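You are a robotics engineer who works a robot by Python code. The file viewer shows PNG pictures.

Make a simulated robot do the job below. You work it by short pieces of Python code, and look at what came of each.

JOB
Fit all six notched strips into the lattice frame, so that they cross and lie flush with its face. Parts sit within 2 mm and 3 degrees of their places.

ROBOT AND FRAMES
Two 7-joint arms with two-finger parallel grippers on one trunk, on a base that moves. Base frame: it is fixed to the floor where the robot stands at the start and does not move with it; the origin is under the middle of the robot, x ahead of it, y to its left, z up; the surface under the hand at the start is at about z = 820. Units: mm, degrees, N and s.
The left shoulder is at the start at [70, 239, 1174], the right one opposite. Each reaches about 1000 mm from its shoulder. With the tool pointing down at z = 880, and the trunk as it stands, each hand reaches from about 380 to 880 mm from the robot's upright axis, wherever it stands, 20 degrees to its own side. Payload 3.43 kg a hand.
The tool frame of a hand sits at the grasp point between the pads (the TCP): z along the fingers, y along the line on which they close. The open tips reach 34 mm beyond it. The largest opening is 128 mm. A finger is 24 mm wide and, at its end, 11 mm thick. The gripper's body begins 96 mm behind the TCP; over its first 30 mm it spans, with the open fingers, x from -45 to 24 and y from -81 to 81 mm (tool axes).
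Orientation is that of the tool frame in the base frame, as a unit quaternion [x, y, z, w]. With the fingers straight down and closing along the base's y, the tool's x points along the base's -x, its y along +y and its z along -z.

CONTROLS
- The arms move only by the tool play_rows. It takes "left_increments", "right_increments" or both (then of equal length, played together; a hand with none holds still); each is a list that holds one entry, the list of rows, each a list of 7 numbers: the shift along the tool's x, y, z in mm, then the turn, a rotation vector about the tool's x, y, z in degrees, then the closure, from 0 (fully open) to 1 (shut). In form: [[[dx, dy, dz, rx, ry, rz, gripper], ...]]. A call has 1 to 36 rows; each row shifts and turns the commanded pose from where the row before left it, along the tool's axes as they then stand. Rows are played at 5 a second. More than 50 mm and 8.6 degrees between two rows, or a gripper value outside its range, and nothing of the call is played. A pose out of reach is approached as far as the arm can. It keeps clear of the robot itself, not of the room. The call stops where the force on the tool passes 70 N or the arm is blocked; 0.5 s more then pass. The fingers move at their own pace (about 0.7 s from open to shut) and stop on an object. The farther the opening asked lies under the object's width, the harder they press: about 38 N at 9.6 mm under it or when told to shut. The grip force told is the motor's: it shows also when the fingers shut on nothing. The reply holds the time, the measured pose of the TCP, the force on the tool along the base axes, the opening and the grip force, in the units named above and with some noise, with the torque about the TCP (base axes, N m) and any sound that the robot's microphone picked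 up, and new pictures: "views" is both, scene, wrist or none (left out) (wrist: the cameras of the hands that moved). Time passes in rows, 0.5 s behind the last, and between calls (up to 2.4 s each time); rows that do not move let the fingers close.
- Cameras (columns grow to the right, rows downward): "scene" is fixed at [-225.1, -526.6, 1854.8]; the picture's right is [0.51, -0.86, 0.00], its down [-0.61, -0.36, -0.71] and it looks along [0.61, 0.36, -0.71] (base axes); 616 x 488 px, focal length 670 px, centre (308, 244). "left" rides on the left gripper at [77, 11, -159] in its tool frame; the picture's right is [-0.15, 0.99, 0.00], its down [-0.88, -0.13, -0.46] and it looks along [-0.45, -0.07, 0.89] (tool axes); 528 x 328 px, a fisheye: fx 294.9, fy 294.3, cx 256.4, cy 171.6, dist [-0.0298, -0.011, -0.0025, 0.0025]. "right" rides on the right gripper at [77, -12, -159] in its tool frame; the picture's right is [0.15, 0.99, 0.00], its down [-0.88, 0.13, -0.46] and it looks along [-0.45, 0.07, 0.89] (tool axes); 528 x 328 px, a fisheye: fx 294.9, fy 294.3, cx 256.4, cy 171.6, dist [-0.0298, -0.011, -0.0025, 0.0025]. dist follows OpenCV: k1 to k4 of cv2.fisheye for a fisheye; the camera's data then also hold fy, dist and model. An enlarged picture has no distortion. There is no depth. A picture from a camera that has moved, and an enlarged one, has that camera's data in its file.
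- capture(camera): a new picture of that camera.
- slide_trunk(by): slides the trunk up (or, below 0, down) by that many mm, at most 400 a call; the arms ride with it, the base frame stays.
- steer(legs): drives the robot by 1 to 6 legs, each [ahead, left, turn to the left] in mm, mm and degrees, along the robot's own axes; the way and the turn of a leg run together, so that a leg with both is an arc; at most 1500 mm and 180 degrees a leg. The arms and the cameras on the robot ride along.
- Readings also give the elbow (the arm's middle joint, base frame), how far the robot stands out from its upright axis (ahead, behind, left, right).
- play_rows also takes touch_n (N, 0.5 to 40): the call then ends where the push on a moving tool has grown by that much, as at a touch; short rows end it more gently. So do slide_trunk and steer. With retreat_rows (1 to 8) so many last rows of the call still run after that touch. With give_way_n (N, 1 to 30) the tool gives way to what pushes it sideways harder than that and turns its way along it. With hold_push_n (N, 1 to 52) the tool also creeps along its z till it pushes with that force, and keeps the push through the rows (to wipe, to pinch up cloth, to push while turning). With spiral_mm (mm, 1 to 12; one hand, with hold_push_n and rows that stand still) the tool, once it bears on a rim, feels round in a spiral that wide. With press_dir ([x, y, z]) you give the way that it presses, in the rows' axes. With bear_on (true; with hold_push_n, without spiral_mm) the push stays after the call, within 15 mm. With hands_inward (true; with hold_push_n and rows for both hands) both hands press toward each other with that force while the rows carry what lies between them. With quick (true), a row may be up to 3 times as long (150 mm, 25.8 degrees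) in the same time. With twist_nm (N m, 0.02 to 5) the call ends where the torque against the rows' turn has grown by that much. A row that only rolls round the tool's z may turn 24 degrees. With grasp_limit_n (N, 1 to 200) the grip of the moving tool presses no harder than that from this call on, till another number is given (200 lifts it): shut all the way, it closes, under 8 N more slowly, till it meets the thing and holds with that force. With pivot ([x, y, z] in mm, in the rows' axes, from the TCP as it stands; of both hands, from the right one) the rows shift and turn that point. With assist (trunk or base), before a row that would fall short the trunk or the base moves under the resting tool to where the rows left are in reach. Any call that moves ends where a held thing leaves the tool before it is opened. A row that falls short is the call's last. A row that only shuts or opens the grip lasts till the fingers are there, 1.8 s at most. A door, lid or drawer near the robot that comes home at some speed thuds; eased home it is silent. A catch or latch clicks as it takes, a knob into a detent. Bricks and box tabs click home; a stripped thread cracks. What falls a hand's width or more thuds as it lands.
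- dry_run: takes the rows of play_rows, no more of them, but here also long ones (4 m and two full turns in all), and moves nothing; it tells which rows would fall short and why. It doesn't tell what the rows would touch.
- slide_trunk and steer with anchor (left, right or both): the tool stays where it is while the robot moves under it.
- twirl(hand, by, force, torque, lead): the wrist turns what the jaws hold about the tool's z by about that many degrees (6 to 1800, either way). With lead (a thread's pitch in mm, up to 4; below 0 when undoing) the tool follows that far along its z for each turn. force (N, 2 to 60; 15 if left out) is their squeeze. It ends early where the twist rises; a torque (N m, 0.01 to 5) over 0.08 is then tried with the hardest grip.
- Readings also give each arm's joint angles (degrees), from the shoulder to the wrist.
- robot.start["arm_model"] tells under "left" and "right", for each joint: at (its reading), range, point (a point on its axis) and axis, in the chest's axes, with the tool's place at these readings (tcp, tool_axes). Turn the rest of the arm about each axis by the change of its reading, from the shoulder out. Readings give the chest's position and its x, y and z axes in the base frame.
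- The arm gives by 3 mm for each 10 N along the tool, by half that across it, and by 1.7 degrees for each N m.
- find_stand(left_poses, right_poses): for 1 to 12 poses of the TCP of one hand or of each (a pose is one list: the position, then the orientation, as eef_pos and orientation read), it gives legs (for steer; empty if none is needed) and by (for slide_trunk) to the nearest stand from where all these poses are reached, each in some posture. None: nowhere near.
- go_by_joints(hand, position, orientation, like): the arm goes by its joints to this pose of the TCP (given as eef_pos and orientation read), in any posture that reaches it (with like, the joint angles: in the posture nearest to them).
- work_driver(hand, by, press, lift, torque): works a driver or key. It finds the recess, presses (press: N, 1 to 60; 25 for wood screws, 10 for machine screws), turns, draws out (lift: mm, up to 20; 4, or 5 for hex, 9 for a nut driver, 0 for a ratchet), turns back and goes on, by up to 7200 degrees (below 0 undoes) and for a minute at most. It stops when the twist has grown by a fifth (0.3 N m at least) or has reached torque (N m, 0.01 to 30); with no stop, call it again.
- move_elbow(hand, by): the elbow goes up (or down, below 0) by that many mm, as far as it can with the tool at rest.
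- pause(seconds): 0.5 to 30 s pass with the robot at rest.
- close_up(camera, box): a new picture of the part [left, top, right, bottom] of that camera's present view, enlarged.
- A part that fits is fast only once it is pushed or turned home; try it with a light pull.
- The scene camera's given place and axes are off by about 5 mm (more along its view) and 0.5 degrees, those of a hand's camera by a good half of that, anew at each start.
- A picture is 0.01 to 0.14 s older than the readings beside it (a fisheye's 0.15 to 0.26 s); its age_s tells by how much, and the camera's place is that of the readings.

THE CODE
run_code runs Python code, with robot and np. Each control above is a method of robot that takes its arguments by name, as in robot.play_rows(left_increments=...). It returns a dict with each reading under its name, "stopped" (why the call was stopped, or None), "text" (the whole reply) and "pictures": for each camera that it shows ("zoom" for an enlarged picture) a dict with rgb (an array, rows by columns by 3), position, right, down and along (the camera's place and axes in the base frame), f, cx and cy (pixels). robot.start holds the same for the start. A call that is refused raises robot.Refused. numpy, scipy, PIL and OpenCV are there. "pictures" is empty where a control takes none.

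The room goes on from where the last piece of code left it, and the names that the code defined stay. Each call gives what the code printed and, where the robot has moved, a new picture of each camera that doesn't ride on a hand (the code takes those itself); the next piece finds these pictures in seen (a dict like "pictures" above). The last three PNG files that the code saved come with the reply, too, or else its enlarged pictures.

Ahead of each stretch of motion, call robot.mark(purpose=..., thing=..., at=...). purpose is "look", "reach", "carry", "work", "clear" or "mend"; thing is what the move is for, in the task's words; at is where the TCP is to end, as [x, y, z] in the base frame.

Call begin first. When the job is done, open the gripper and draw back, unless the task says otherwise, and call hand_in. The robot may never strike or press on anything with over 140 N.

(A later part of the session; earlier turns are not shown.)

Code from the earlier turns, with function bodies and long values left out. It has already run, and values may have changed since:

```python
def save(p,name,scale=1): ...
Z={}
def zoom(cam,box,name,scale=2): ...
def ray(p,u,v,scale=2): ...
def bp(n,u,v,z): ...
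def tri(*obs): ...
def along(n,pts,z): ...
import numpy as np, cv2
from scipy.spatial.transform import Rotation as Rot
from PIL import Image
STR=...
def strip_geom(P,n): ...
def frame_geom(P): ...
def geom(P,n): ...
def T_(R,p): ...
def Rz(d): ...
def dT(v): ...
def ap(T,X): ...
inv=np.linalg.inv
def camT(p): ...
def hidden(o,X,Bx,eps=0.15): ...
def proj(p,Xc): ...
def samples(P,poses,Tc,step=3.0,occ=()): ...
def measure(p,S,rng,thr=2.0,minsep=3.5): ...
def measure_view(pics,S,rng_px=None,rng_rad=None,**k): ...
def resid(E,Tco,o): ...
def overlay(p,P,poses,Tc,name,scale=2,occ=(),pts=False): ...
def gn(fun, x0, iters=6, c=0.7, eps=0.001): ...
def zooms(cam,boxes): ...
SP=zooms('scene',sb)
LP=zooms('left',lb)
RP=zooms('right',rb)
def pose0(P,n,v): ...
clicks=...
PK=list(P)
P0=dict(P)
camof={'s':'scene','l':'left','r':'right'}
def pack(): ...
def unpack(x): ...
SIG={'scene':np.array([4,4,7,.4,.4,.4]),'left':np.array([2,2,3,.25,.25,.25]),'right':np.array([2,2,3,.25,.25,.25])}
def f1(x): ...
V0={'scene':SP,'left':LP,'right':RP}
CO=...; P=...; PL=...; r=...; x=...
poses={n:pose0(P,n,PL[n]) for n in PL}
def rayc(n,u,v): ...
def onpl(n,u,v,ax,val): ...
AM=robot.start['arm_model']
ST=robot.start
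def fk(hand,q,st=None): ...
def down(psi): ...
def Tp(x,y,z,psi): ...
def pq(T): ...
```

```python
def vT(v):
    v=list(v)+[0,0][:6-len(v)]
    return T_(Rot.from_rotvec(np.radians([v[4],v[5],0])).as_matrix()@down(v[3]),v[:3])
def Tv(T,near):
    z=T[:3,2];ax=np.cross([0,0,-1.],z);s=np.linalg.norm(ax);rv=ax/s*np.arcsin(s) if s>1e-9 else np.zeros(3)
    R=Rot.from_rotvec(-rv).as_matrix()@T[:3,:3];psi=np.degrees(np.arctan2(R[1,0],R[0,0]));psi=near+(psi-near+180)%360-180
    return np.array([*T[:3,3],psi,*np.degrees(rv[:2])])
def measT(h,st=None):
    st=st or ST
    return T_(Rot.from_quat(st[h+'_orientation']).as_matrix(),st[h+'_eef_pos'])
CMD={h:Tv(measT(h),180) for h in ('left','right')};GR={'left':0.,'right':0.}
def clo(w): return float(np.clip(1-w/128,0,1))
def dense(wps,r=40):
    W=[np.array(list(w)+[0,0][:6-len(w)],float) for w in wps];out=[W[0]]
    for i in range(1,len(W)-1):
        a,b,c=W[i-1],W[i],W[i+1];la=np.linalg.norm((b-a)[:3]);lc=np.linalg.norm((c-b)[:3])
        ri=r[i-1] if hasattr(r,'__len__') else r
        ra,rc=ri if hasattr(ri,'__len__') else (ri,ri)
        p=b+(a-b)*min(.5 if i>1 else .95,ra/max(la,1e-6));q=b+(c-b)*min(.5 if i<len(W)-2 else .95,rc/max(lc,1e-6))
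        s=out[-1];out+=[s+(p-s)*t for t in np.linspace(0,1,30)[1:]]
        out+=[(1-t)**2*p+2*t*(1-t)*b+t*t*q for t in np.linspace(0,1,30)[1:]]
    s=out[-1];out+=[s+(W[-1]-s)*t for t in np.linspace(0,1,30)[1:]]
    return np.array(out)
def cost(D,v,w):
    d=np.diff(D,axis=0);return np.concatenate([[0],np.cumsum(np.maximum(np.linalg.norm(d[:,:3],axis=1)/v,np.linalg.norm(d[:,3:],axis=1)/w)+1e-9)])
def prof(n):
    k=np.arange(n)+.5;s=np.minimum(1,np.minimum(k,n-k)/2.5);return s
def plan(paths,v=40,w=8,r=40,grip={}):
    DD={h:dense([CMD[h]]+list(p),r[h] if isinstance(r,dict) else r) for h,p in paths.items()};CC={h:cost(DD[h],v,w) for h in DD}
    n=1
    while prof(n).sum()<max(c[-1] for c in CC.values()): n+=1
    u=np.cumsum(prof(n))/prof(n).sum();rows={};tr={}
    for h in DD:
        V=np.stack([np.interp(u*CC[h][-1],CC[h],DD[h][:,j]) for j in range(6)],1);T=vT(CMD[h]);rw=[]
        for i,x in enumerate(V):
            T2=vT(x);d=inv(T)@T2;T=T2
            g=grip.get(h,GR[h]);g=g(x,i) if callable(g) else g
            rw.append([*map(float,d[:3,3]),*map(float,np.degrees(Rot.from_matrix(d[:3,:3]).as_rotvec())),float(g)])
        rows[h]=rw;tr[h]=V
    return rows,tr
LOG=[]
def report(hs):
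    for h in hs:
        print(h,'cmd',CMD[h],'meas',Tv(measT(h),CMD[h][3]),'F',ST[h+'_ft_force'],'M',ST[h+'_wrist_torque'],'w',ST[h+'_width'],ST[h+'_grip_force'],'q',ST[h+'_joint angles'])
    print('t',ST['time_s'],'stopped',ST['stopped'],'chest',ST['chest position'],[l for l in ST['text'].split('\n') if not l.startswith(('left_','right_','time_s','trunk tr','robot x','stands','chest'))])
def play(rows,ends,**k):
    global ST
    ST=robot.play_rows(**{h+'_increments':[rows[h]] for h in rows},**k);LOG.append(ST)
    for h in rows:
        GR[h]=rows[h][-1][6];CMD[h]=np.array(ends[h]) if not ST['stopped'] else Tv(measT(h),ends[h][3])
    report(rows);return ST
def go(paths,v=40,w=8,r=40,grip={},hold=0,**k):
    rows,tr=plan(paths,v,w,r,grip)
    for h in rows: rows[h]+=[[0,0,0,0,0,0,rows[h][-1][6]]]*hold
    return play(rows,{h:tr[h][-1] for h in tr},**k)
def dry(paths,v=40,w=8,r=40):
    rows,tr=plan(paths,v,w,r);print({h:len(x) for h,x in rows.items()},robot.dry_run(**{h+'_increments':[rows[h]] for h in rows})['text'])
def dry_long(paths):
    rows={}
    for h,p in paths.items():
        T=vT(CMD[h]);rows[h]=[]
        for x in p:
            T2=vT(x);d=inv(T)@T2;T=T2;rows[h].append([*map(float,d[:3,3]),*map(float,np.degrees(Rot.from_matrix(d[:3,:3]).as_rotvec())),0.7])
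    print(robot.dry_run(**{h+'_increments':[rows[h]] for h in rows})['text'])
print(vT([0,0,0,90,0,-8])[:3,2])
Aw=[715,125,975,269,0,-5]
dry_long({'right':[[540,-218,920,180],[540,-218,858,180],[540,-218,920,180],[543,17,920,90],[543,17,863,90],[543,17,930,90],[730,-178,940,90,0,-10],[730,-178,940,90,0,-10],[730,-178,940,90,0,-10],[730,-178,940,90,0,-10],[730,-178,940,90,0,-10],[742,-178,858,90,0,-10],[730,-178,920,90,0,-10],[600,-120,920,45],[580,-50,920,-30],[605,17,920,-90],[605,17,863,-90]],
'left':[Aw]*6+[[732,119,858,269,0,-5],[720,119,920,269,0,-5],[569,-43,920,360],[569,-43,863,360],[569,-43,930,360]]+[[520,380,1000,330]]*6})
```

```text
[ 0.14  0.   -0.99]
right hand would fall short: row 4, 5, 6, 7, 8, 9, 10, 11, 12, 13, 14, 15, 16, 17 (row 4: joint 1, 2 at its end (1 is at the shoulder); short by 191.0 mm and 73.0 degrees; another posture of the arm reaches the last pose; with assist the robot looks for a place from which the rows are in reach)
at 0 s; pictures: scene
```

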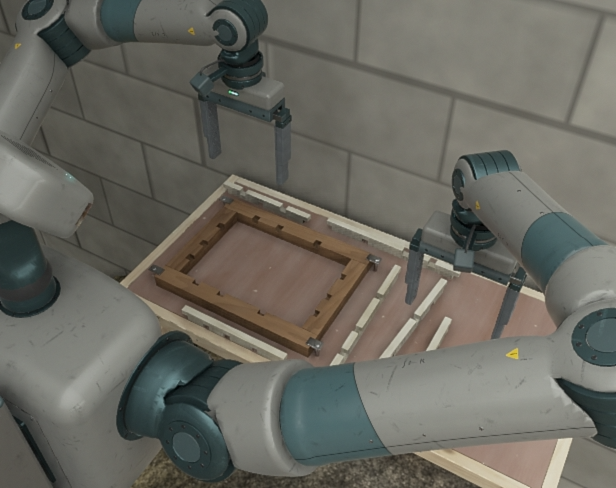

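```python
seq=[[540,-218,930,270],[540,-218,930,360],[540,-218,858,360],[540,-218,910,360],[543,17,910,270],[543,17,863,270],[543,17,910,270],
[725,119,910,269,0,-5],[732,119,858,269,0,-5],[720,119,910,269,0,-5],[569,-43,910,360],[569,-43,863,360],[569,-43,910,360],
[730,-178,910,269,0,-10],[742,-178,858,269,0,-10],[730,-178,910,269,0,-10],[590,-80,910,360],[605,17,910,450],[605,17,863,450],
[519,-357,910,360],[519,-357,858,360],[570,112,910,360],[570,112,863,360],[553,-299,910,354],[553,-299,858,354],[495,17,910,450],[495,17,863,450],[440,0,910,360],[383,-34,910,270],[383,-34,858,270],[570,52,863,360]]
for sh in (160,200,240):
    print(sh); dry_long({'left':[[s[0],s[1]+sh]+s[2:] for s in seq]})
seq2=seq[:13]+[[730,-178,910,449,0,-10],[742,-178,858,449,0,-10],[730,-178,910,449,0,-10],[620,-150,910,445],[590,-80,910,360],[605,17,910,270],[605,17,863,270],[519,-357,910,180],[519,-357,858,180],[570,112,910,180],[570,112,863,180],[553,-299,910,174],[553,-299,858,174],[495,17,910,270],[495,17,863,270],[383,-34,910,270],[383,-34,858,270],[570,52,863,360]]
for sh in (160,200,240):
    print('b',sh); dry_long({'left':[[s[0],s[1]+sh]+s[2:] for s in seq2]})
print(robot.find_stand(left_poses=[pq(vT(s)) for s in seq if s[2]<870])['text'])
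zoom('right',[120,0,440,60],'rF');
```

```text
160
Traceback (most recent call last):
  File "code12", line 7, in <module>
    print(sh); dry_long({'left':[[s[0],s[1]+sh]+s[2:] for s in seq]})
               ~~~~~~~~^^^^^^^^^^^^^^^^^^^^^^^^^^^^^^^^^^^^^^^^^^^^^^
  File "code11", line 65, in dry_long
    print(robot.dry_run(**{h+'_increments':[rows[h]] for h in rows})['text'])
          ~~~~~~~~~~~~~^^^^^^^^^^^^^^^^^^^^^^^^^^^^^^^^^^^^^^^^^^^^^
Refused: row 31 goes too far
at 0 s; pictures: scene
```

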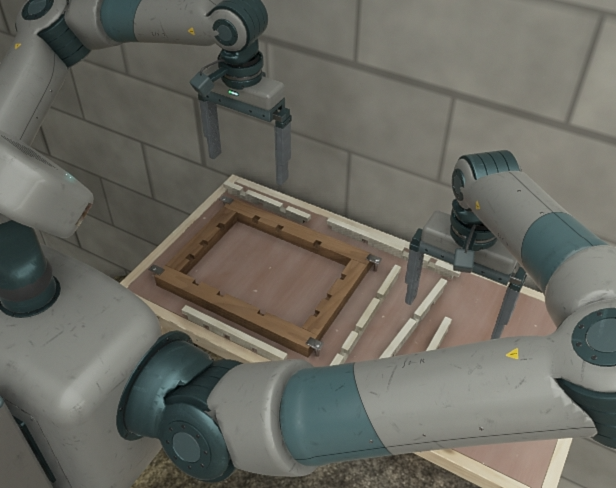

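```python
seq2=seq[:13]+[[730,-178,910,449,0,-10],[742,-178,858,449,0,-10],[730,-178,910,449,0,-10],[620,-150,910,445],[590,-80,910,360],[605,17,910,270],[605,17,863,270],[519,-357,910,180],[519,-357,858,180],[570,112,910,180],[570,112,863,180],[553,-299,910,174],[553,-299,858,174],[495,17,910,270],[495,17,863,270],[383,-34,910,270],[383,-34,858,270],[570,52,863,360]]
for sh in (160,200,240):
    print('b',sh)
    for part in (seq2[:20],seq2[18:]): dry_long({'left':[[s[0],s[1]+sh]+s[2:] for s in part]})
print(robot.find_stand(left_poses=[pq(vT(s)) for s in seq2 if s[2]<870])['text'])
zoom('right',[120,0,440,60],'rF');
```

```text
b 160
every row is in reach
every row is in reach
b 200
every row is in reach
every row is in reach
b 240
every row is in reach
every row is in reach
legs: [[150.0, -75.0, 0.0]]
by: 100.0
at 0 s; pictures: scene, rF.png
```

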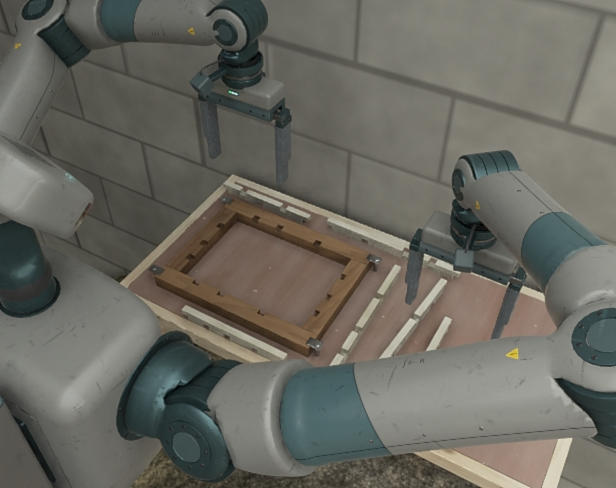

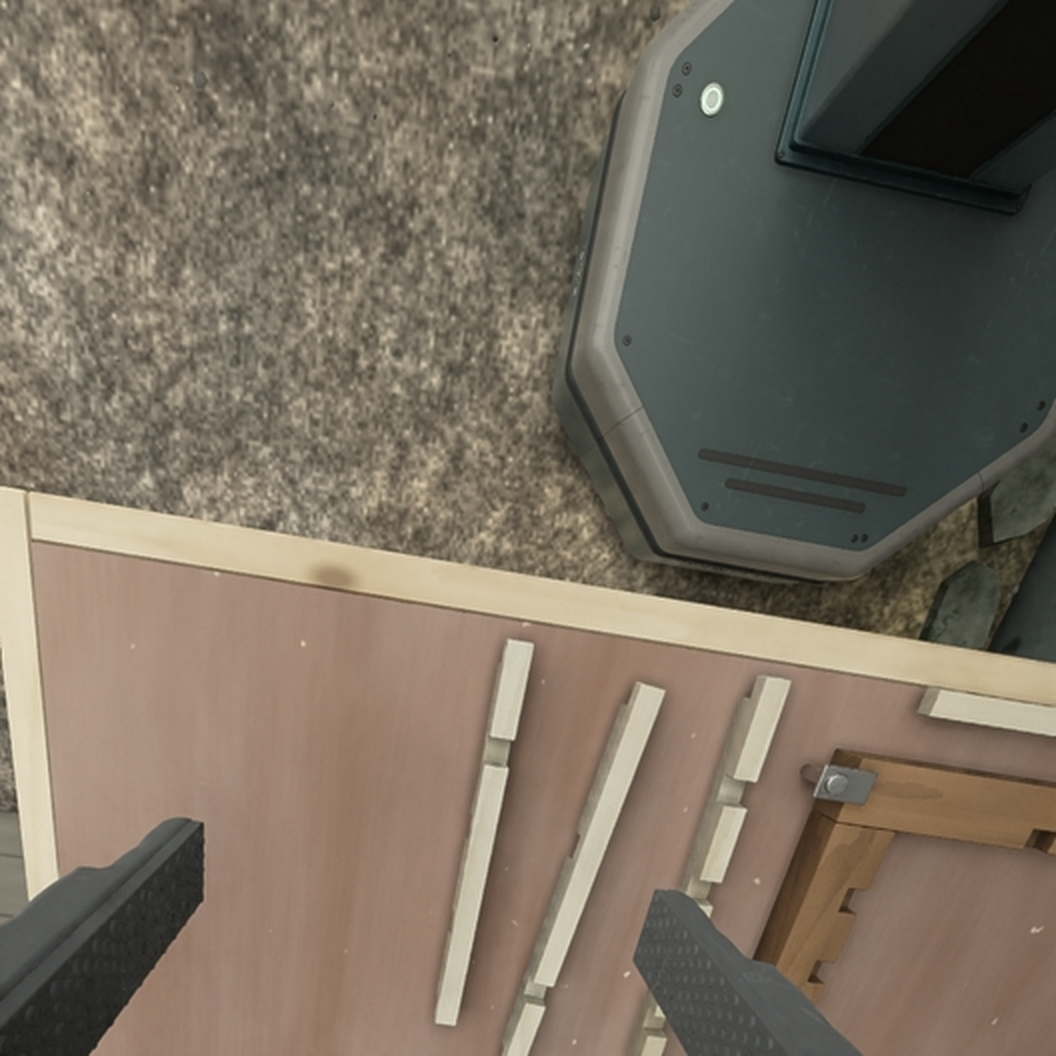

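```python
ST0=robot.start
robot.mark(purpose='reach',thing='first long strip (all notches up)',at=[523,-190,1159])
ST=robot.steer(legs=[[0,-210,0]]);LOG.append(ST)
print(ST['text'])
CMD={h:Tv(measT(h),180) for h in ('left','right')};print(CMD)
```

```text
time_s: 2.1
left_eef_pos: [522.2, -190.5, 1157.9]
left_orientation: [0.001, 1.0, 0.002, -0.001]
left_ft_force: [-0.5, -0.2, 0.1]
left_wrist_torque: [0.02, -0.05, -0.03]
left_width: 128.3
left_grip_force: 0.0
left_joint angles: [110.6, 18.6, -82.0, 100.0, -68.0, 100.4, -95.1]
left_elbow: [458.7, 136.3, 1322.7]
right_eef_pos: [451.3, -608.2, 1082.2]
right_orientation: [0.002, 1.0, 0.002, -0.001]
right_ft_force: [0.1, -0.3, -0.2]
right_wrist_torque: [0.01, 0.0, 0.01]
right_width: 127.9
right_grip_force: 0.1
right_joint angles: [-21.1, 121.8, 26.6, 121.9, -63.4, 76.5, -138.1]
right_elbow: [179.8, -804.8, 1385.3]
trunk travel left (down, up): [-654.0, 286.0]
robot x, y, heading: [5.1, -208.1, -0.1]
stands out: [572.0, 299.0, 407.0, 688.0]
chest position: [4.1, -209.9, 1173.3]
chest axes: [[1.0, -0.0025, -0.0036], [0.0026, 1.0, 0.0027], [0.0035, -0.0027, 1.0]]
{'left': array([ 522.2 , -190.5 , 1157.9 ,  179.89,    0.23,    0.11]), 'right': array([ 451.3 , -608.2 , 1082.2 ,  179.77,    0.23,    0.11])}
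at 2 s; pictures: scene
```

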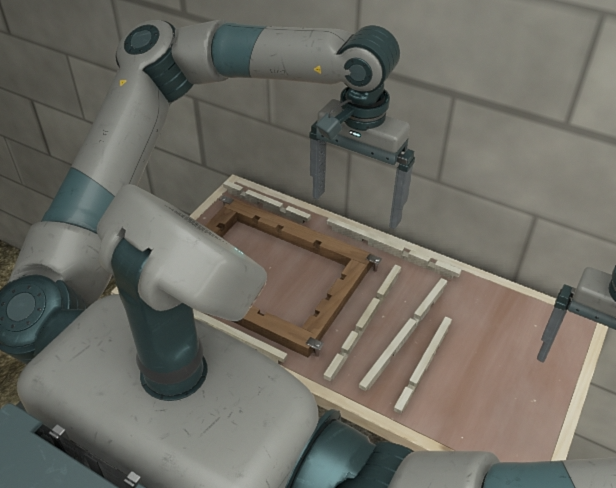

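```python
WORLD={n:pose0(P,n,PL[n]) for n in PL}
NL=inv(measT('left',ST0))@camT(LP[0]);print(NL)
HE=NL@dT(CO['left'])   # camera in tool
VIEWS=[]
def grip_occ(Tt,w,m=2.0):
    return [(Tt,np.array([[[-12-m,w/2-1,-96],[12+m,w/2+13+m,34+m]],[[-12-m,-w/2-13-m,-96],[12+m,-w/2+1,34+m]],[[-45,-82,-140],[24+m,82,-96+m]],[[-15-m,-w/2-17-m,-96],[15+m,-w/2+m,-80]],[[-15-m,w/2-m,-96],[15+m,w/2+17+m,-80]]],float))]
def fit_view(vw,free=(),rngs=(0.012,0.005,0.002),verbose=True,world=None):
    # vw: pics, Tc (camera in world), held {n: pose in camera frame}; free: world objects whose pose is fitted too
    W=dict(world or WORLD);held=vw['held']
    for n in held: W.pop(n,None)
    Tc=vw['Tc'];names=list(held)+list(free)
    for rg in rngs:
        poses={**W,**{n:Tc@held[n] for n in held}}
        ob=measure_view(vw['pics'],samples(P,poses,Tc,occ=grip_occ(Tc@inv(HE),vw['w'])),rng_rad=rg)
        G={n:geom(P,n)[0] for n in poses}
        def f(x):
            Ti=inv(Tc@dT(x[:6]));r=[]
            for n,o in ob.items():
                d=dT(x[6+6*names.index(n):12+6*names.index(n)]) if n in names else np.eye(4)
                r.append(resid(G[n],(held[n] if n in held else Ti@W[n])@d,o))
            return np.concatenate(r),x/np.tile([2,2,2,1,1,1],1+len(names))
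        x,sd,r=gn(f,np.zeros(6+6*len(names)))
        Tc=Tc@dT(x[:6])
        for i,n in enumerate(names):
            if n in held: held[n]=held[n]@dT(x[6+6*i:12+6*i])
            else: W[n]=W[n]@dT(x[6+6*i:12+6*i])
    vw.update(Tc=Tc,ob=ob,W=W,sd=sd)
    if verbose:
        i=0;s=''
        for n,o in ob.items():
            k=len(o['ei'])
            if k: s+=f'{n}:{k}/{np.median(np.abs(r[i:i+k])):.2f} '
            i+=k
        print('fit',s,'sd',sd)
    return vw
def v6(T): return np.concatenate([T[:3,3],np.degrees(Rot.from_matrix(T[:3,:3]).as_rotvec())])
def look(boxes,held=None,free=(),name='o.png',corr=None,**k):
    pics=zooms('left',boxes);Tm=camT(pics[0])@inv(NL)
    Tc=Tm@HE
    if corr is not None: Tc[:3,3]+=corr
    vw=dict(pics=pics,Tm=Tm,Tc=Tc,w=ST['left_width'],held={n:inv(HE)@T for n,T in (held or {}).items()},cmd=CMD['left'].copy(),st=ST)
    fit_view(vw,free,**k);VIEWS.append(vw);show(vw,name)
    print('tool by vision',Tv(vw['Tc']@inv(HE),CMD['left'][3]),'by readings',Tv(Tm,CMD['left'][3]),'cmd',CMD['left'])
    return vw
def show(vw,name='o.png',ov=True):
    poses={**vw['W'],**{n:vw['Tc']@T for n,T in vw['held'].items()}}
    ims=[overlay(p,P,poses,vw['Tc'],None,scale=1,occ=grip_occ(vw['Tc']@inv(HE),vw['w'])) if ov else p['rgb'] for p in vw['pics']]
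    nc=3 if len(ims)>4 else 2
    while len(ims)%nc: ims.append(ims[0]*0)
    Image.fromarray(np.vstack([np.hstack(ims[i:i+nc]) for i in range(0,len(ims),nc)])).save(name)
BX=[[x,y,x+150,y+130] for y in (0,115) for x in (50,185,320)]
vw=look(BX)
print(inv(measT('left'))@camT(vw['pics'][0]))
```

```text
[[  -0.15   -0.88   -0.45   77.58]
 [   0.99   -0.13   -0.06   11.24]
 [  -0.     -0.46    0.89 -157.62]
 [   0.      0.      0.      1.  ]]
fit E:667/0.10 F:331/0.07 fr:1319/0.19 C:123/0.15 D:225/0.11 B:403/0.13 A:177/0.16  sd [0.14 0.18 0.07 0.02 0.01 0.01]
tool by vision [ 522.72 -187.26 1158.9   180.03   -0.13    0.1 ] by readings [ 522.15 -190.8  1160.12  179.93    0.05    0.19] cmd [ 522.2  -190.5  1157.9   179.89    0.23    0.11]
[[  -0.15   -0.88   -0.45   77.44]
 [   0.99   -0.13   -0.07   11.39]
 [  -0.     -0.46    0.89 -159.9 ]
 [   0.      0.      0.      1.  ]]
at 2 s; pictures: o.png
```

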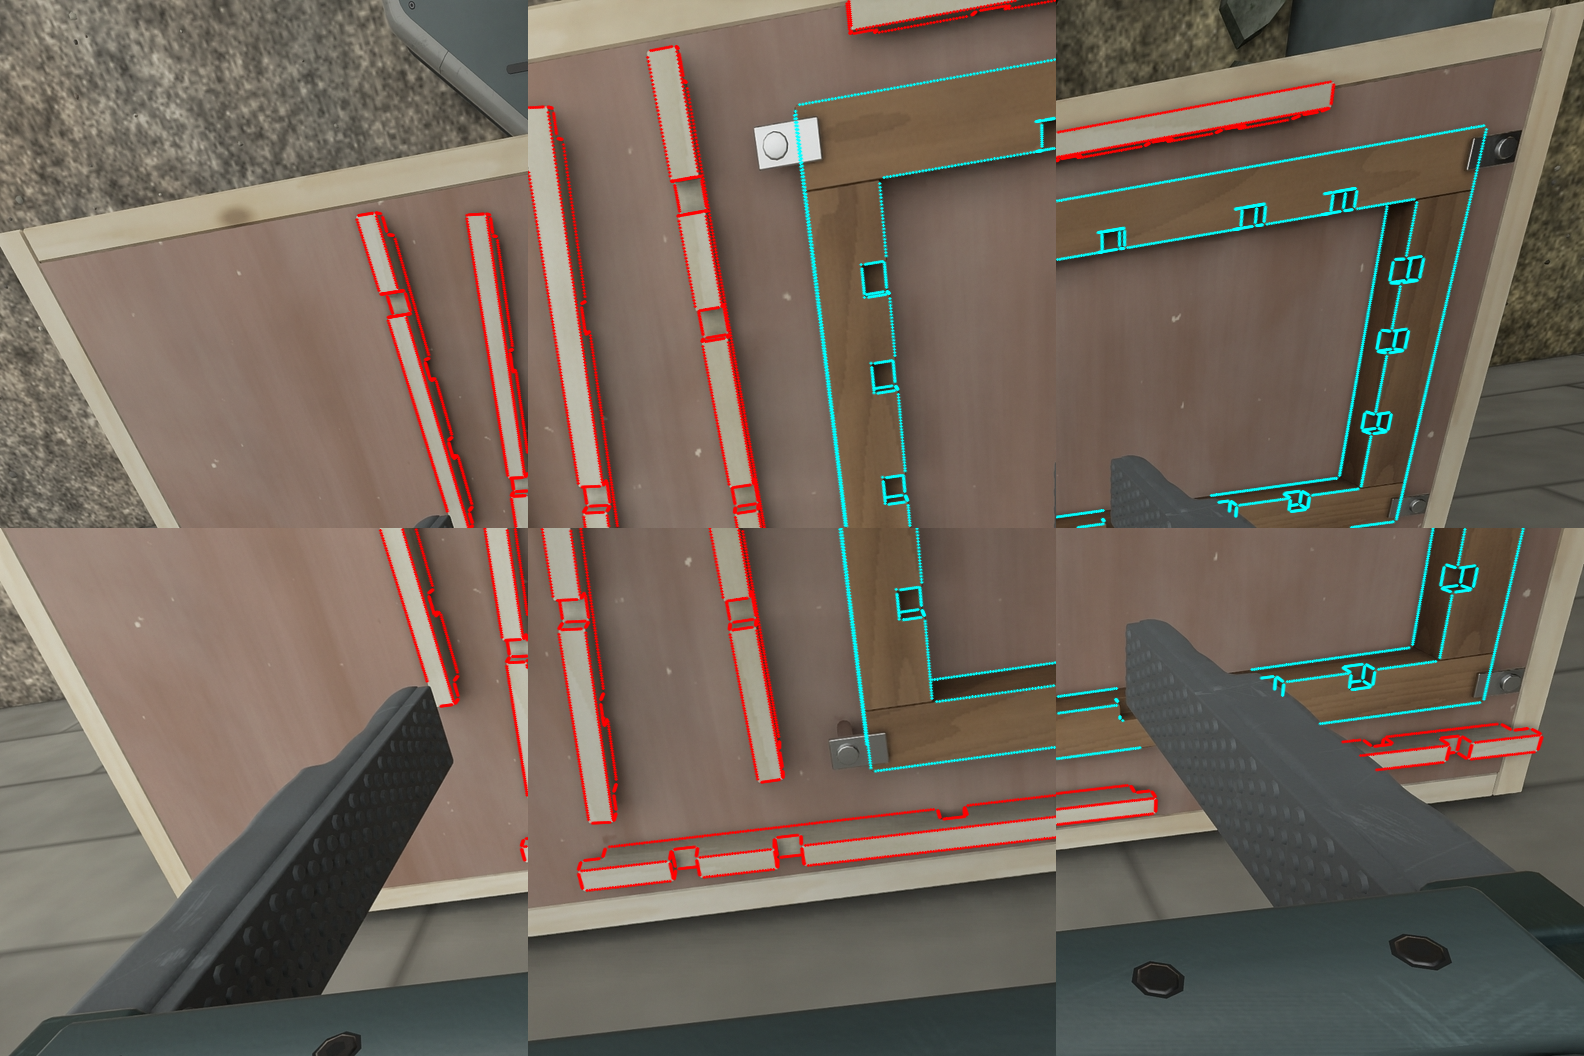

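```python
FING128=zooms('left',[[50,130,180,260],[330,100,470,240],[180,170,340,300]])
NL[:3,3]=[77.3,11.3,-158.8]; HE=NL@dT(CO['left'])
tgt=[540.0,-221.5,895,360.6]
robot.mark(purpose='reach',thing='first long strip (all notches up)',at=[540,-221,858])
go({'left':[tgt]},grip={'left':clo(36)})
BXn=[[180,0,340,130],[190,120,330,260],[40,0,200,130],[30,120,190,260],[330,0,490,130],[320,110,480,250]]
vw=look(BXn,corr=[0,3,0],rngs=(0.025,0.012,0.005,0.002))
```

```text
left cmd [ 540.  -221.5  895.   360.6    0.     0. ] meas [ 540.4  -220.6   898.6   360.69   -0.12    0.11] F [0.1, 0.4, 0.1] M [-0.01, 0.0, 0.01] w 35.5 0.1 q [102.9, 12.5, -112.5, 103.4, -81.7, 68.0, 87.7]
t 8.2 stopped None chest [3.6, -209.1, 1173.5] ["left joints allow a turn about the tool's z of: [260.0, -100.0]"]
fit fr:621/0.30 D:133/0.17 E:393/0.25 F:307/0.18  sd [0.07 0.11 0.03 0.02 0.01 0.01]
tool by vision [ 538.88 -219.3   896.49  360.78   -0.03    0.23] by readings [ 539.41 -221.03  899.38  360.78    0.08    0.12] cmd [ 540.  -221.5  895.   360.6    0.     0. ]
at 8 s; pictures: scene, o.png
```

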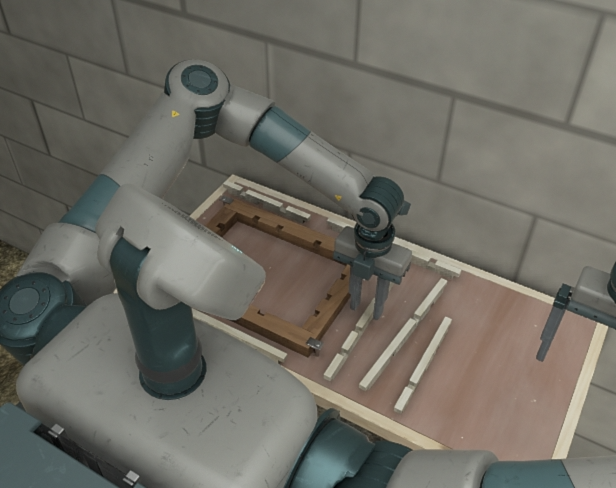

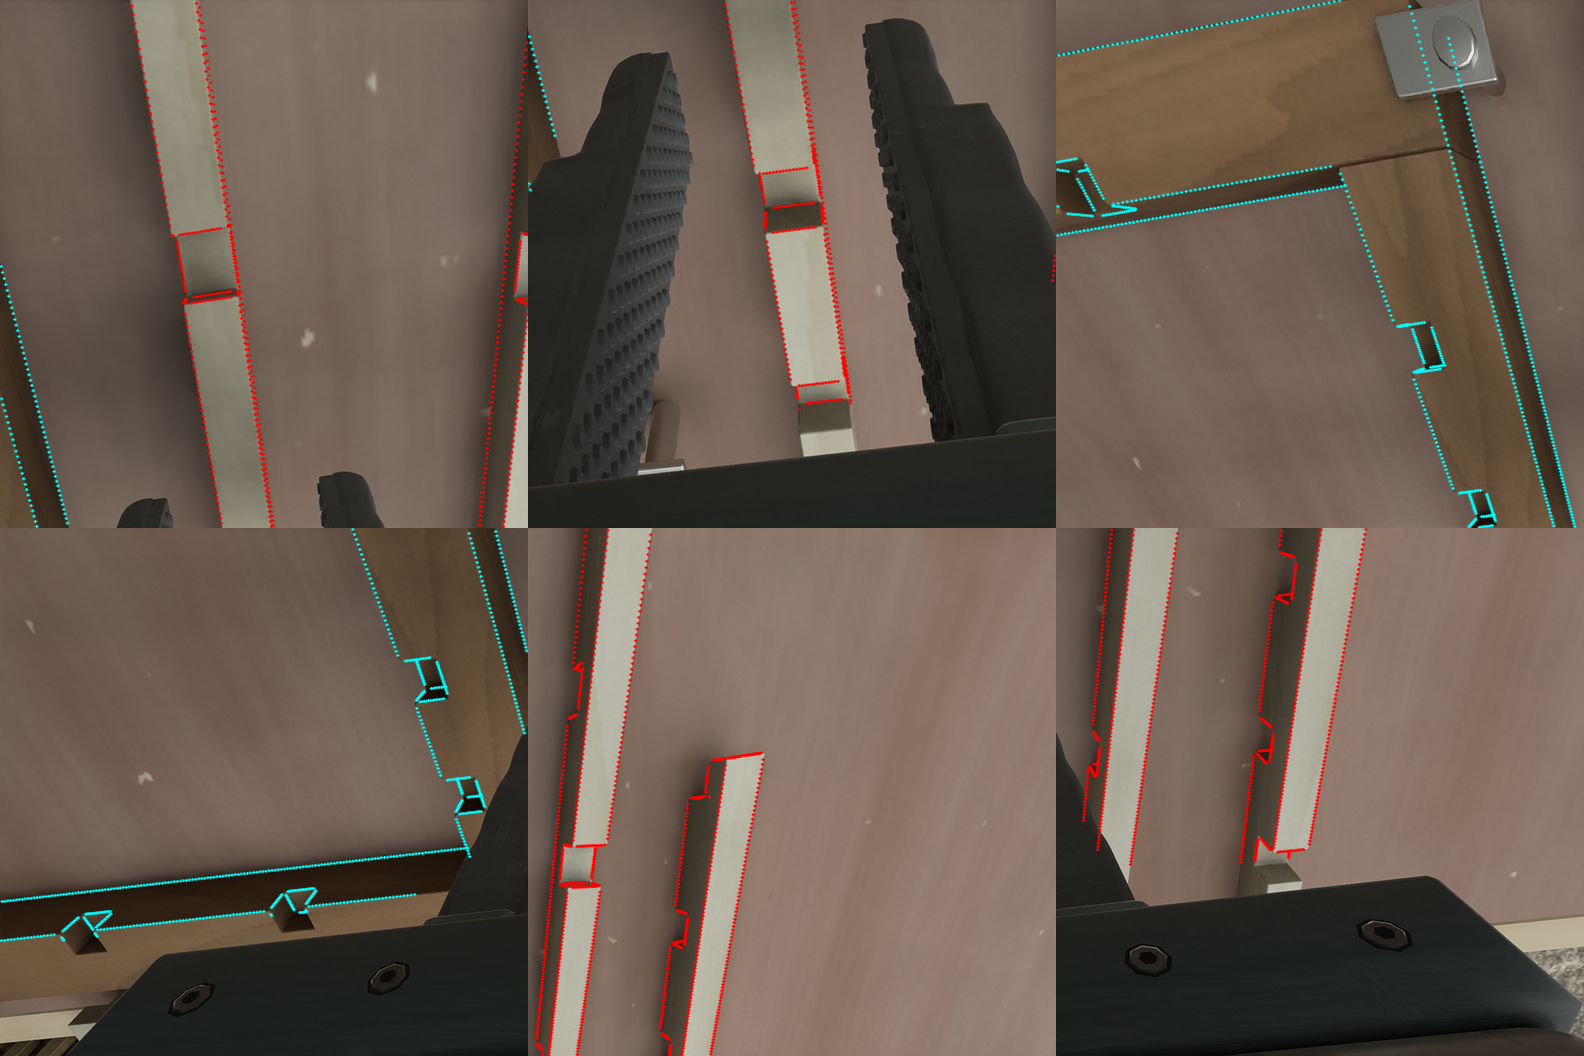

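```python
BASEV=[dict(pics=V0[c],Tc=camT(V0[c][0])@dT(CO[c]),held={},w=128,cam=c) for c in V0]
def global_fit(views,rounds=2):
    global P,PL,WORLD
    for _ in range(rounds):
        poses={n:pose0(P,n,PL[n]) for n in PL}
        obs=[measure_view(v['pics'],samples(P,poses,v['Tc'],occ=grip_occ(v['Tc']@inv(HE),v['w']) if v.get('cam','left')=='left' else ()),rng_px=3) for v in views]
        n0=len(PK)+3*len(PL)
        def up(x):
            return dict(zip(PK,x)),{n:x[len(PK)+3*i:len(PK)+3*i+3] for i,n in enumerate(PL)}
        fr0=np.array(PL['fr']);z00=P['z0']
        def f(x):
            p,pl=up(x);G={n:geom(p,n)[0] for n in pl};r=[]
            for i,(v,ob) in enumerate(zip(views,obs)):
                Ti=inv(v['Tc']@dT(x[n0+6*i:n0+6*i+6]))
                for n,o in ob.items(): r.append(resid(G[n],Ti@pose0(p,n,pl[n]),o))
            return np.concatenate(r),np.concatenate([(pl['fr']-fr0)*100,[(p['z0']-z00)*100,(p['y2']-p['y0']+p['x2']-p['x0']-265)*100]])
        x,sd,r=gn(f,np.concatenate([pack()[:n0],np.zeros(6*len(views))]))
        P,PL=up(x)
        for i,v in enumerate(views): v['Tc']=v['Tc']@dT(x[n0+6*i:n0+6*i+6])
    print(np.median(np.abs(r)),{k:round(float(v),2) for k,v in P.items()});print(PL)
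    WORLD={n:pose0(P,n,PL[n]) for n in PL}
global_fit(BASEV+VIEWS)
for v in [BASEV[1]]+VIEWS: print(Tv(v['Tc']@inv(HE),270))
def tpt(p,u,v,ax,val):
    d=HE[:3,:3]@np.array([(u+.5-p['cx'])/p['f'],(v+.5-p['cy'])/p['f'],1]);o=HE[:3,3];return o+d*(val-o[ax])/d[ax]
p=vw['pics'][1]
for u,v in [(14,163),(460,104),(139,53),(339,24),(28,476)]: print(tpt(p,u,v,0,12))
for p,u,v in [(vw['pics'][3],165,426),(vw['pics'][1],0,487),(vw['pics'][1],460,437),(vw['pics'][5],373,348)]: print(tpt(p,u,v,2,-96))
for p,u,v in [(vw['pics'][3],191,470),(vw['pics'][3],388,450),(vw['pics'][5],91,431),(vw['pics'][5],327,406)]: print(tpt(p,u,v,0,24))
im=np.clip(vw['pics'][1]['rgb']*1.8,0,255).astype(np.uint8);Image.fromarray(im).resize((1056,1056),Image.LANCZOS).save('f.png')
```

```text
0.19653966483274374 {'Ls': 231.46, 'Bs': 206.41, 'Ll': 311.47, 'Bl': 286.5, 'w': 13.55, 'h': 23.16, 'nw': 15.39, 'th': 11.13, 'du': 11.99, 'dd': 11.2, 'x0': -60.0, 'x1': -11.94, 'x2': 50.0, 'y0': -60.01, 'y1': 35.01, 'y2': 94.98, 'Ix': 208.6, 'Iy': 288.5, 'W': 35.41, 'H': 28.96, 'pw': 15.49, 'pd': 12.44, 'ph': 11.92, 'z0': 819.59}
{'fr': array([554.88,  16.86,   0.24]), 'A': array([734.4 , 133.03, -90.75]), 'B': array([ 746.78, -178.6 ,  -90.65]), 'C': array([383.25, -18.25, -89.74]), 'D': array([ 540.52, -218.44,  180.61]), 'E': array([ 553.59, -298.84,   -5.51]), 'F': array([ 503.46, -357.8 ,   -0.28])}
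[ 522.72   19.8  1157.64  180.12   -0.13    0.  ]
[ 522.42 -187.34 1158.01  180.04   -0.14    0.1 ]
[ 538.93 -219.41  896.63  360.79   -0.04    0.23]
[ 12.   -34.44  -9.47]
[ 12.    35.12 -10.1 ]
[ 12.   -18.67  34.82]
[12.   20.17 35.18]
[ 12.   -18.27 -82.4 ]
[ 23.07 -63.76 -96.  ]
[ 22.93 -15.2  -96.  ]
[ 22.64  20.34 -96.  ]
[ 22.32  65.04 -96.  ]
[  24.    -53.04 -105.2 ]
[  24.    -28.77 -105.46]
[  24.     29.65 -105.66]
[  24.     53.57 -105.79]
at 8 s; pictures: f.png
```

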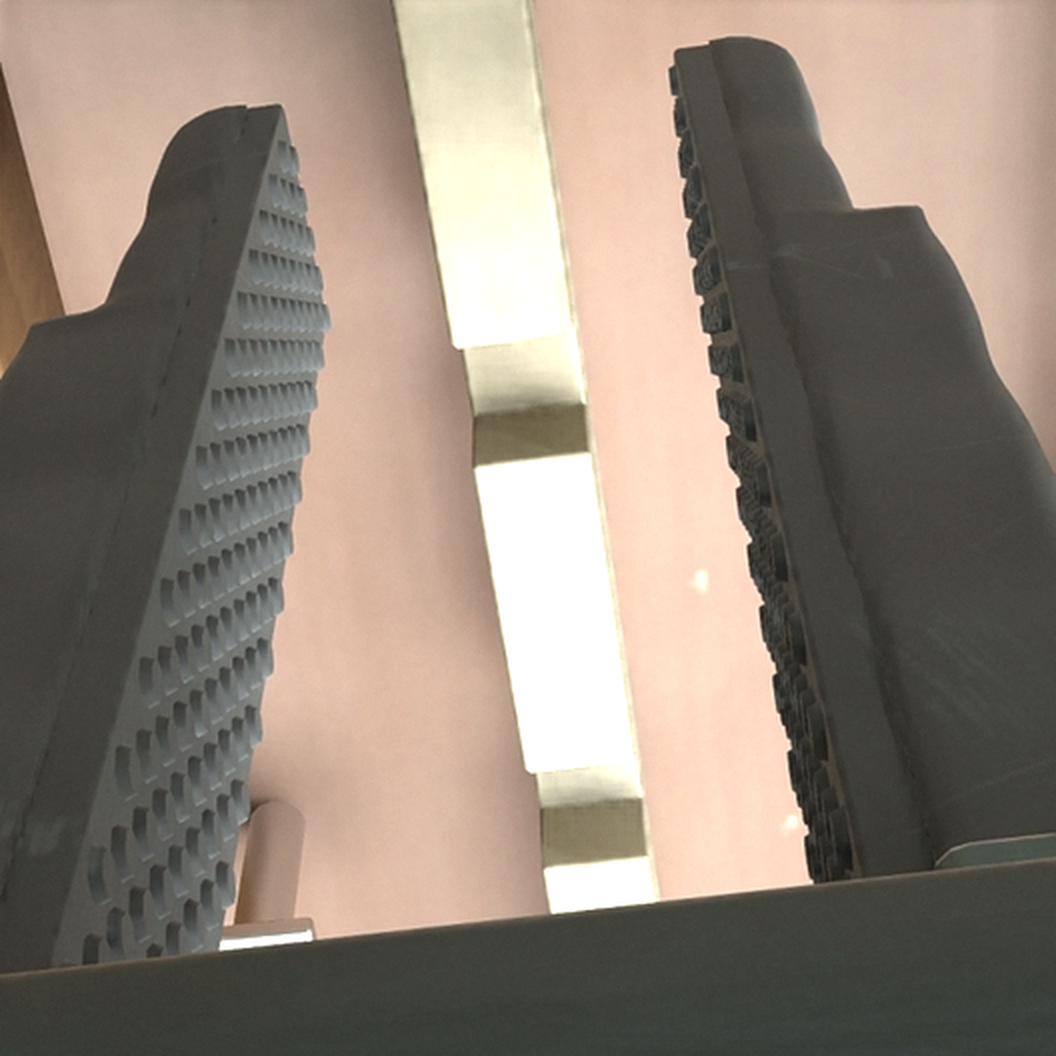

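```python
HE=dT(np.array([0,-0.55,0,0,0,-0.3]))@HE
def toolv(vw): return Tv(vw['Tc']@inv(HE),CMD['left'][3])
def aim(vw,Tdes):
    d=Tv(Tdes,CMD['left'][3])-toolv(vw);print('delta',d);return CMD['left']+d
def pick(t,v=14):
    rows,tr=plan({'left':t},v=v,r=10);rows['left']+=[[0,0,0,0,0,0,rows['left'][-1][6]],[0,0,0,0,0,0,1.0]]
    return play(rows,{'left':tr['left'][-1]})
t=aim(vw,vT([540.5,-218.44,858.5,360.61]))
pick([t])
inhand=lambda vw,n: HE@vw['held'][n]
Tt=vT([540.5,-218.44,858.5,360.61])
vw=look(BXn,held={'D':inv(Tt)@WORLD['D']},corr=[0,1.5,-2],rngs=(0.025,0.012,0.005,0.002))
print('in hand',v6(inhand(vw,'D')@T_(np.diag([-1.,1,-1]),[0,0,0])),'moved',v6(inv(WORLD['D'])@vw['Tc']@vw['held']['D']))
```

```text
delta [  1.57   1.52 -38.13   0.12   0.04  -0.23]
left cmd [ 541.57 -219.98  856.87  360.72    0.04   -0.23] meas [ 541.7  -218.1   860.1   360.69    0.23    0.  ] F [0.2, 0.3, 0.4] M [0.0, 0.07, 0.03] w 13.2 38.0 q [99.7, 11.8, -114.6, 102.5, -85.4, 66.1, 88.6]
t 10.3 stopped None chest [3.6, -209.2, 1173.5] ["left joints allow a turn about the tool's z of: [260.0, -80.0]"]
fit fr:340/0.27 D:94/0.22 E:315/0.17 F:256/0.16  sd [0.09 0.1  0.04 0.03 0.02 0.01 0.1  0.05 0.4  0.32 0.33 0.05]
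tool by vision [ 539.28 -218.12  859.1   360.48    0.21   -0.01] by readings [ 541.36 -218.78  859.64  360.76    0.45   -0.11] cmd [ 541.57 -219.98  856.87  360.72    0.04   -0.23]
in hand [ 1.51  0.33 14.93 -0.08  1.46  0.08] moved [-0.28 -0.05  1.42 -0.13  1.48 -0.22]
at 10 s; pictures: scene, o.png
```

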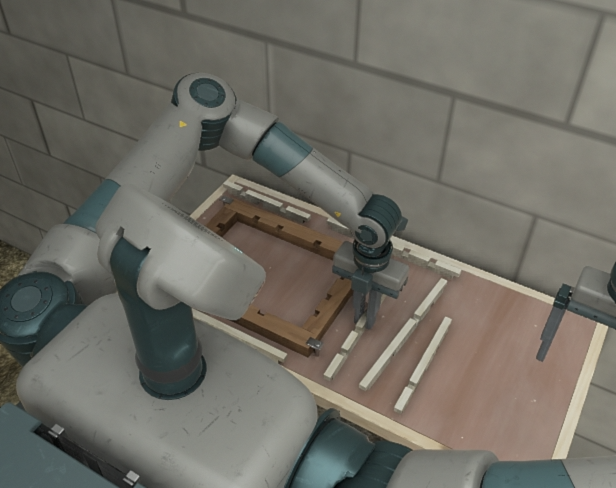

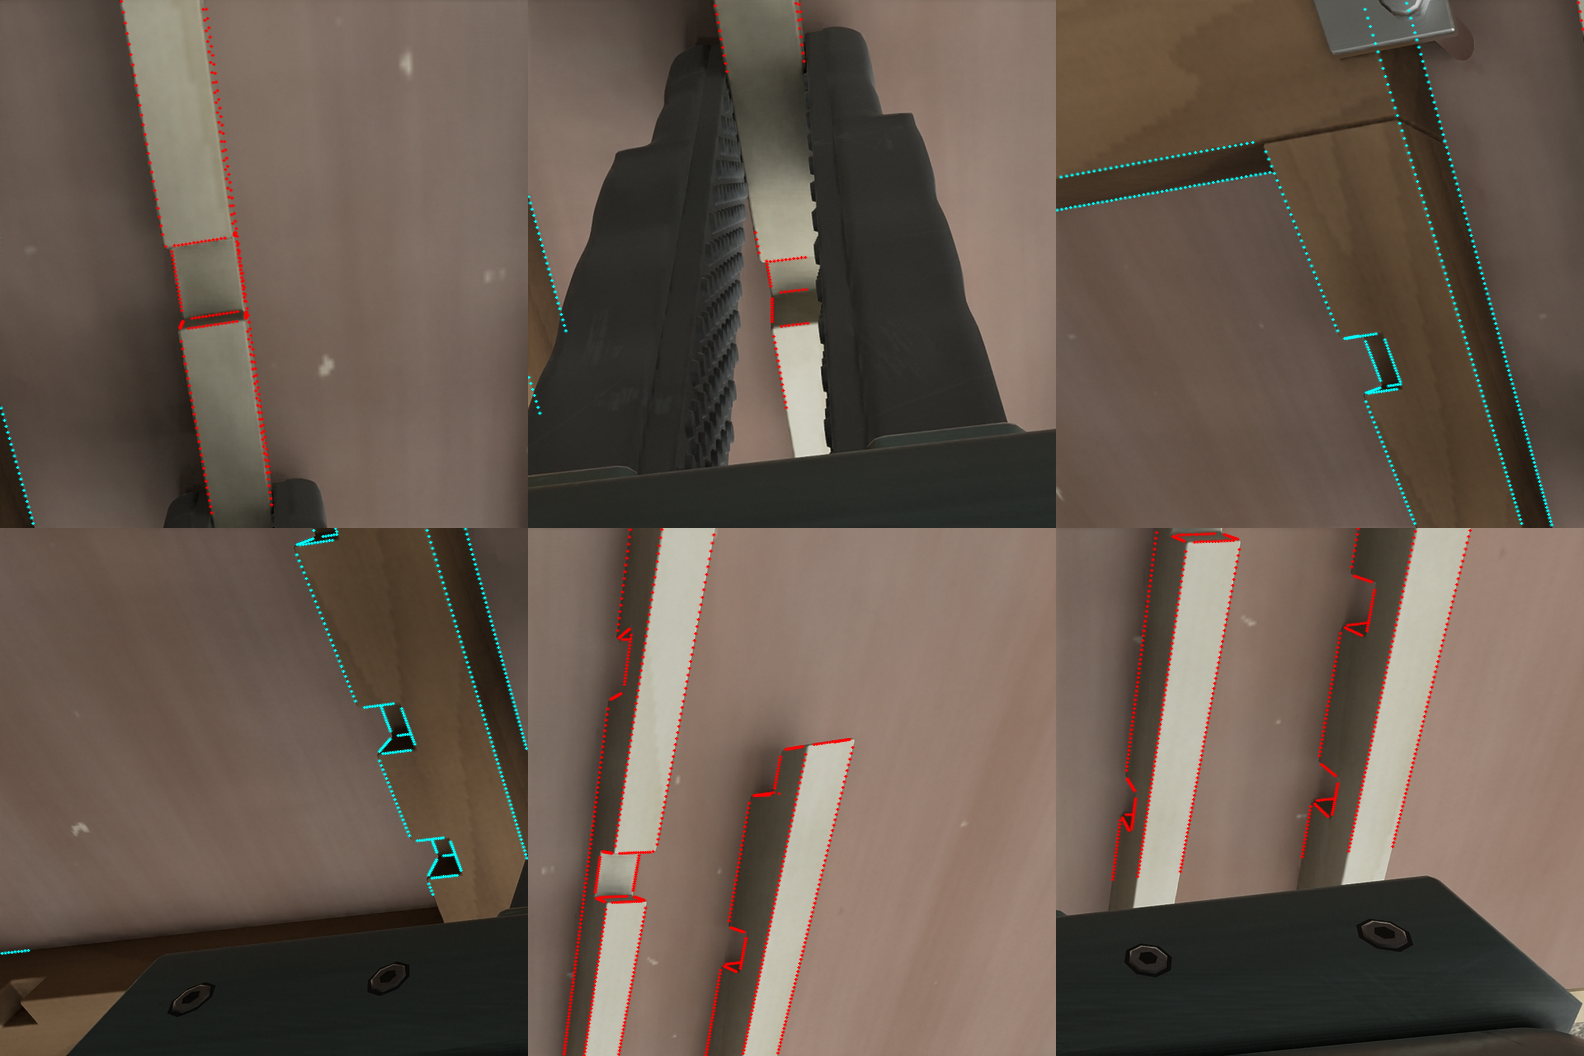

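```python
def fit_view(vw,free=(),rngs=(0.025,0.012,0.005,0.002),verbose=True,world=None,hs=(1,1,.05,.1,.03,1),fs=(2,2,.01,.01,.01,1)):
    W=dict(world or WORLD);held=vw['held']
    for n in held: W.pop(n,None)
    Tc=vw['Tc'];names=list(held)+list(free);acc=np.zeros(6+6*len(names))
    sg=np.concatenate([[3,3,3,1,1,1]]+[hs]*len(held)+[fs]*len(free))
    for rg in rngs:
        poses={**W,**{n:Tc@held[n] for n in held}}
        ob=measure_view(vw['pics'],samples(P,poses,Tc,step=2.0,occ=grip_occ(Tc@inv(HE),vw['w']) if vw.get('cam','left')=='left' else vw.get('occ',())),rng_rad=rg)
        G={n:geom(P,n)[0] for n in poses}
        def f(x):
            Ti=inv(Tc@dT(x[:6]));r=[]
            for n,o in ob.items():
                d=dT(x[6+6*names.index(n):12+6*names.index(n)]) if n in names else np.eye(4)
                r.append(resid(G[n],(held[n] if n in held else Ti@W[n])@d,o))
            return np.concatenate(r),(x+acc)/sg
        x,sd,r=gn(f,np.zeros(6+6*len(names)));acc+=x
        Tc=Tc@dT(x[:6])
        for i,n in enumerate(names):
            if n in held: held[n]=held[n]@dT(x[6+6*i:12+6*i])
            else: W[n]=W[n]@dT(x[6+6*i:12+6*i])
    vw.update(Tc=Tc,ob=ob,W=W,sd=sd,acc=acc)
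    if verbose:
        i=0;s=''
        for n,o in ob.items():
            k=len(o['ei'])
            if k: s+=f'{n}:{k}/{np.median(np.abs(r[i:i+k])):.2f} '
            i+=k
        print('fit',s,'sd',sd,'change',acc[6:])
    return vw
def look(boxes,held=None,free=(),name='o.png',corr=(-1,1,-1),**k):
    pics=zooms('left',boxes);Tm=camT(pics[0])@inv(NL)
    Tc=Tm@HE;Tc[:3,3]+=corr
    vw=dict(pics=pics,Tm=Tm,Tc=Tc,w=ST['left_width'],held={n:inv(HE)@T for n,T in (held or {}).items()},cmd=CMD['left'].copy(),st=ST)
    fit_view(vw,free,**k);VIEWS.append(vw);show(vw,name)
    print('tool by vision',Tv(vw['Tc']@inv(HE),CMD['left'][3]),'by readings',Tv(Tm,CMD['left'][3]),'cmd',CMD['left'])
    return vw
vw['pics']+=zooms('left',[[140,0,360,20]])
vw['held']={};fit_view(vw,free=['D'],rngs=(0.005,0.002))
IH=HE@inv(vw['Tc'])@vw['W']['D'];print(v6(IH@T_(np.diag([-1.,1,-1]),[0,0,0])))
overlay(vw['pics'][-1],P,vw['W'],vw['Tc'],'o.png',occ=grip_occ(vw['Tc']@inv(HE),13));
SLOT={'D':T_(Rz(90),[P['x1'],0,0]),'B':T_(Rz(90),[P['x2'],0,0]),'E':T_(Rz(90),[P['x0'],0,0]),'A':T_(Rz(0),[0,P['y0'],0]),'C':T_(Rz(0),[0,P['y1'],0]),'F':T_(Rz(0),[0,P['y2'],0])}
def goal(n,up=0): return T_(np.eye(3),[0,0,up])@WORLD['fr']@SLOT[n]
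print(Tv(goal('D',28)@inv(IH),270))
```

```text
fit fr:598/0.22 D:221/0.17 E:531/0.18 F:381/0.17  sd [0.07 0.08 0.03 0.02 0.02 0.01 0.04 0.03 0.01 0.01 0.01 0.02] change [ 0.06 -0.21  0.   -0.    0.   -0.04]
[ 1.18  0.19 16.35 -0.2  -0.03 -0.09]
[543.06  18.01 892.9  270.15  -0.03  -0.2 ]
at 10 s; pictures: o.png
```

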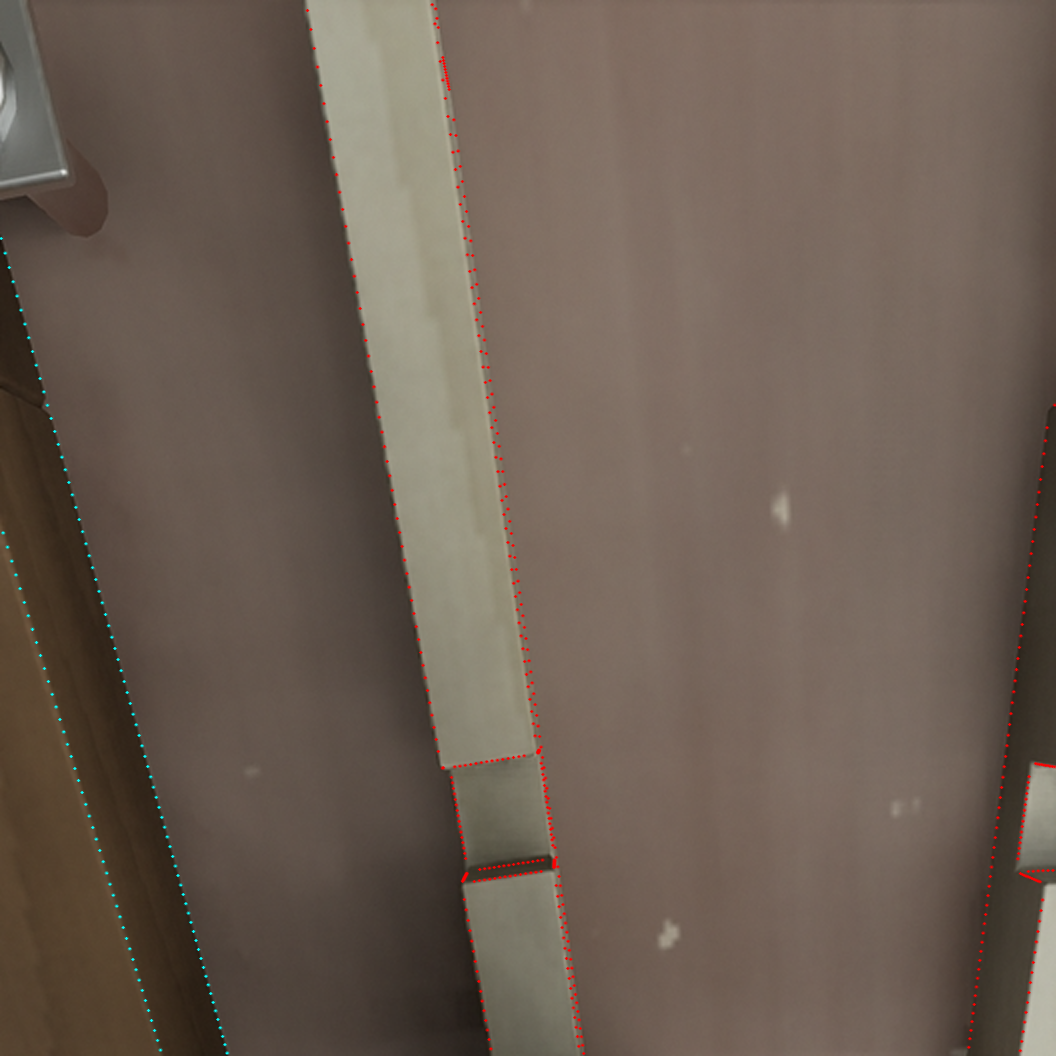

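```python
OFF=np.array([1.5,-1.7,-2,0,0,0])
h=Tv(goal('D',28)@inv(IH),270)+OFF
robot.mark(purpose='carry',thing='first long strip, into the middle long slot of the frame',at=[543,17,864])
c=CMD['left']
go({'left':[[c[0],c[1],925,*c[3:]],[h[0],h[1],925,*h[3:]],h]},r=[(28,50),(50,25)],hold=1)
BXh=[[170,0,340,130],[190,120,330,260],[30,0,190,130],[30,120,190,260],[330,0,490,130],[320,110,480,250]]
vw=look(BXh,held={'D':IH})
def err(vw,n):
    e=v6(inv(goal(n))@vw['Tc']@vw['held'][n]);L=P['L'+STR[n][0]]/2
    print(n,'err along/across/up',e[:3],'rot',e[3:],'across at ends',np.array([e[1]-L*np.radians(e[5]),e[1]+L*np.radians(e[5])]));return e
err(vw,'D')
zs=zoom('scene',[270,240,380,327],'sD1')
TS=BASEV[0]['Tc']
overlay(zs,P,{**WORLD,'D':vw['Tc']@vw['held']['D']},TS,'sD1.png');
```

```text
left cmd [ 539.3  -170.7   925.4   342.64   -0.17   -0.32] meas [ 539.3  -170.7   925.4   342.64   -0.17   -0.32] F [-0.4, 0.1, 0.1] M [-0.01, -0.04, 0.01] w 0.0 29.2 q [105.4, 19.6, -111.3, 108.3, -81.3, 70.4, 67.5]
t 11.8 stopped stopped in row 5 (left hand): the held thing left the tool; the commanded pose is now the measured one chest [2.9, -209.2, 1173.3] ["left joints allow a turn about the tool's z of: [240.0, -120.0]", 'stopped in row 5 (left hand): the held thing left the tool; the commanded pose is now the measured one']
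fit fr:1061/0.30 D:16/0.87 A:84/0.31 B:192/0.13 E:620/0.18 F:664/0.22  sd [0.05 0.06 0.02 0.01 0.01 0.01 0.27 0.22 0.05 0.1  0.03 0.19] change [ 0.31  3.37 -0.    0.   -0.    1.  ]
tool by vision [ 539.3  -169.86  925.91  342.88    0.07   -0.22] by readings [ 541.59 -169.71  926.33  342.71    0.12   -0.45] cmd [ 539.3  -170.7   925.4   342.64   -0.17   -0.32]
D err along/across/up [-190.3     4.55   61.02] rot [-0.03  0.18 73.73] across at ends [-195.87  204.97]
at 12 s; pictures: scene, o.png, sD1.png
```

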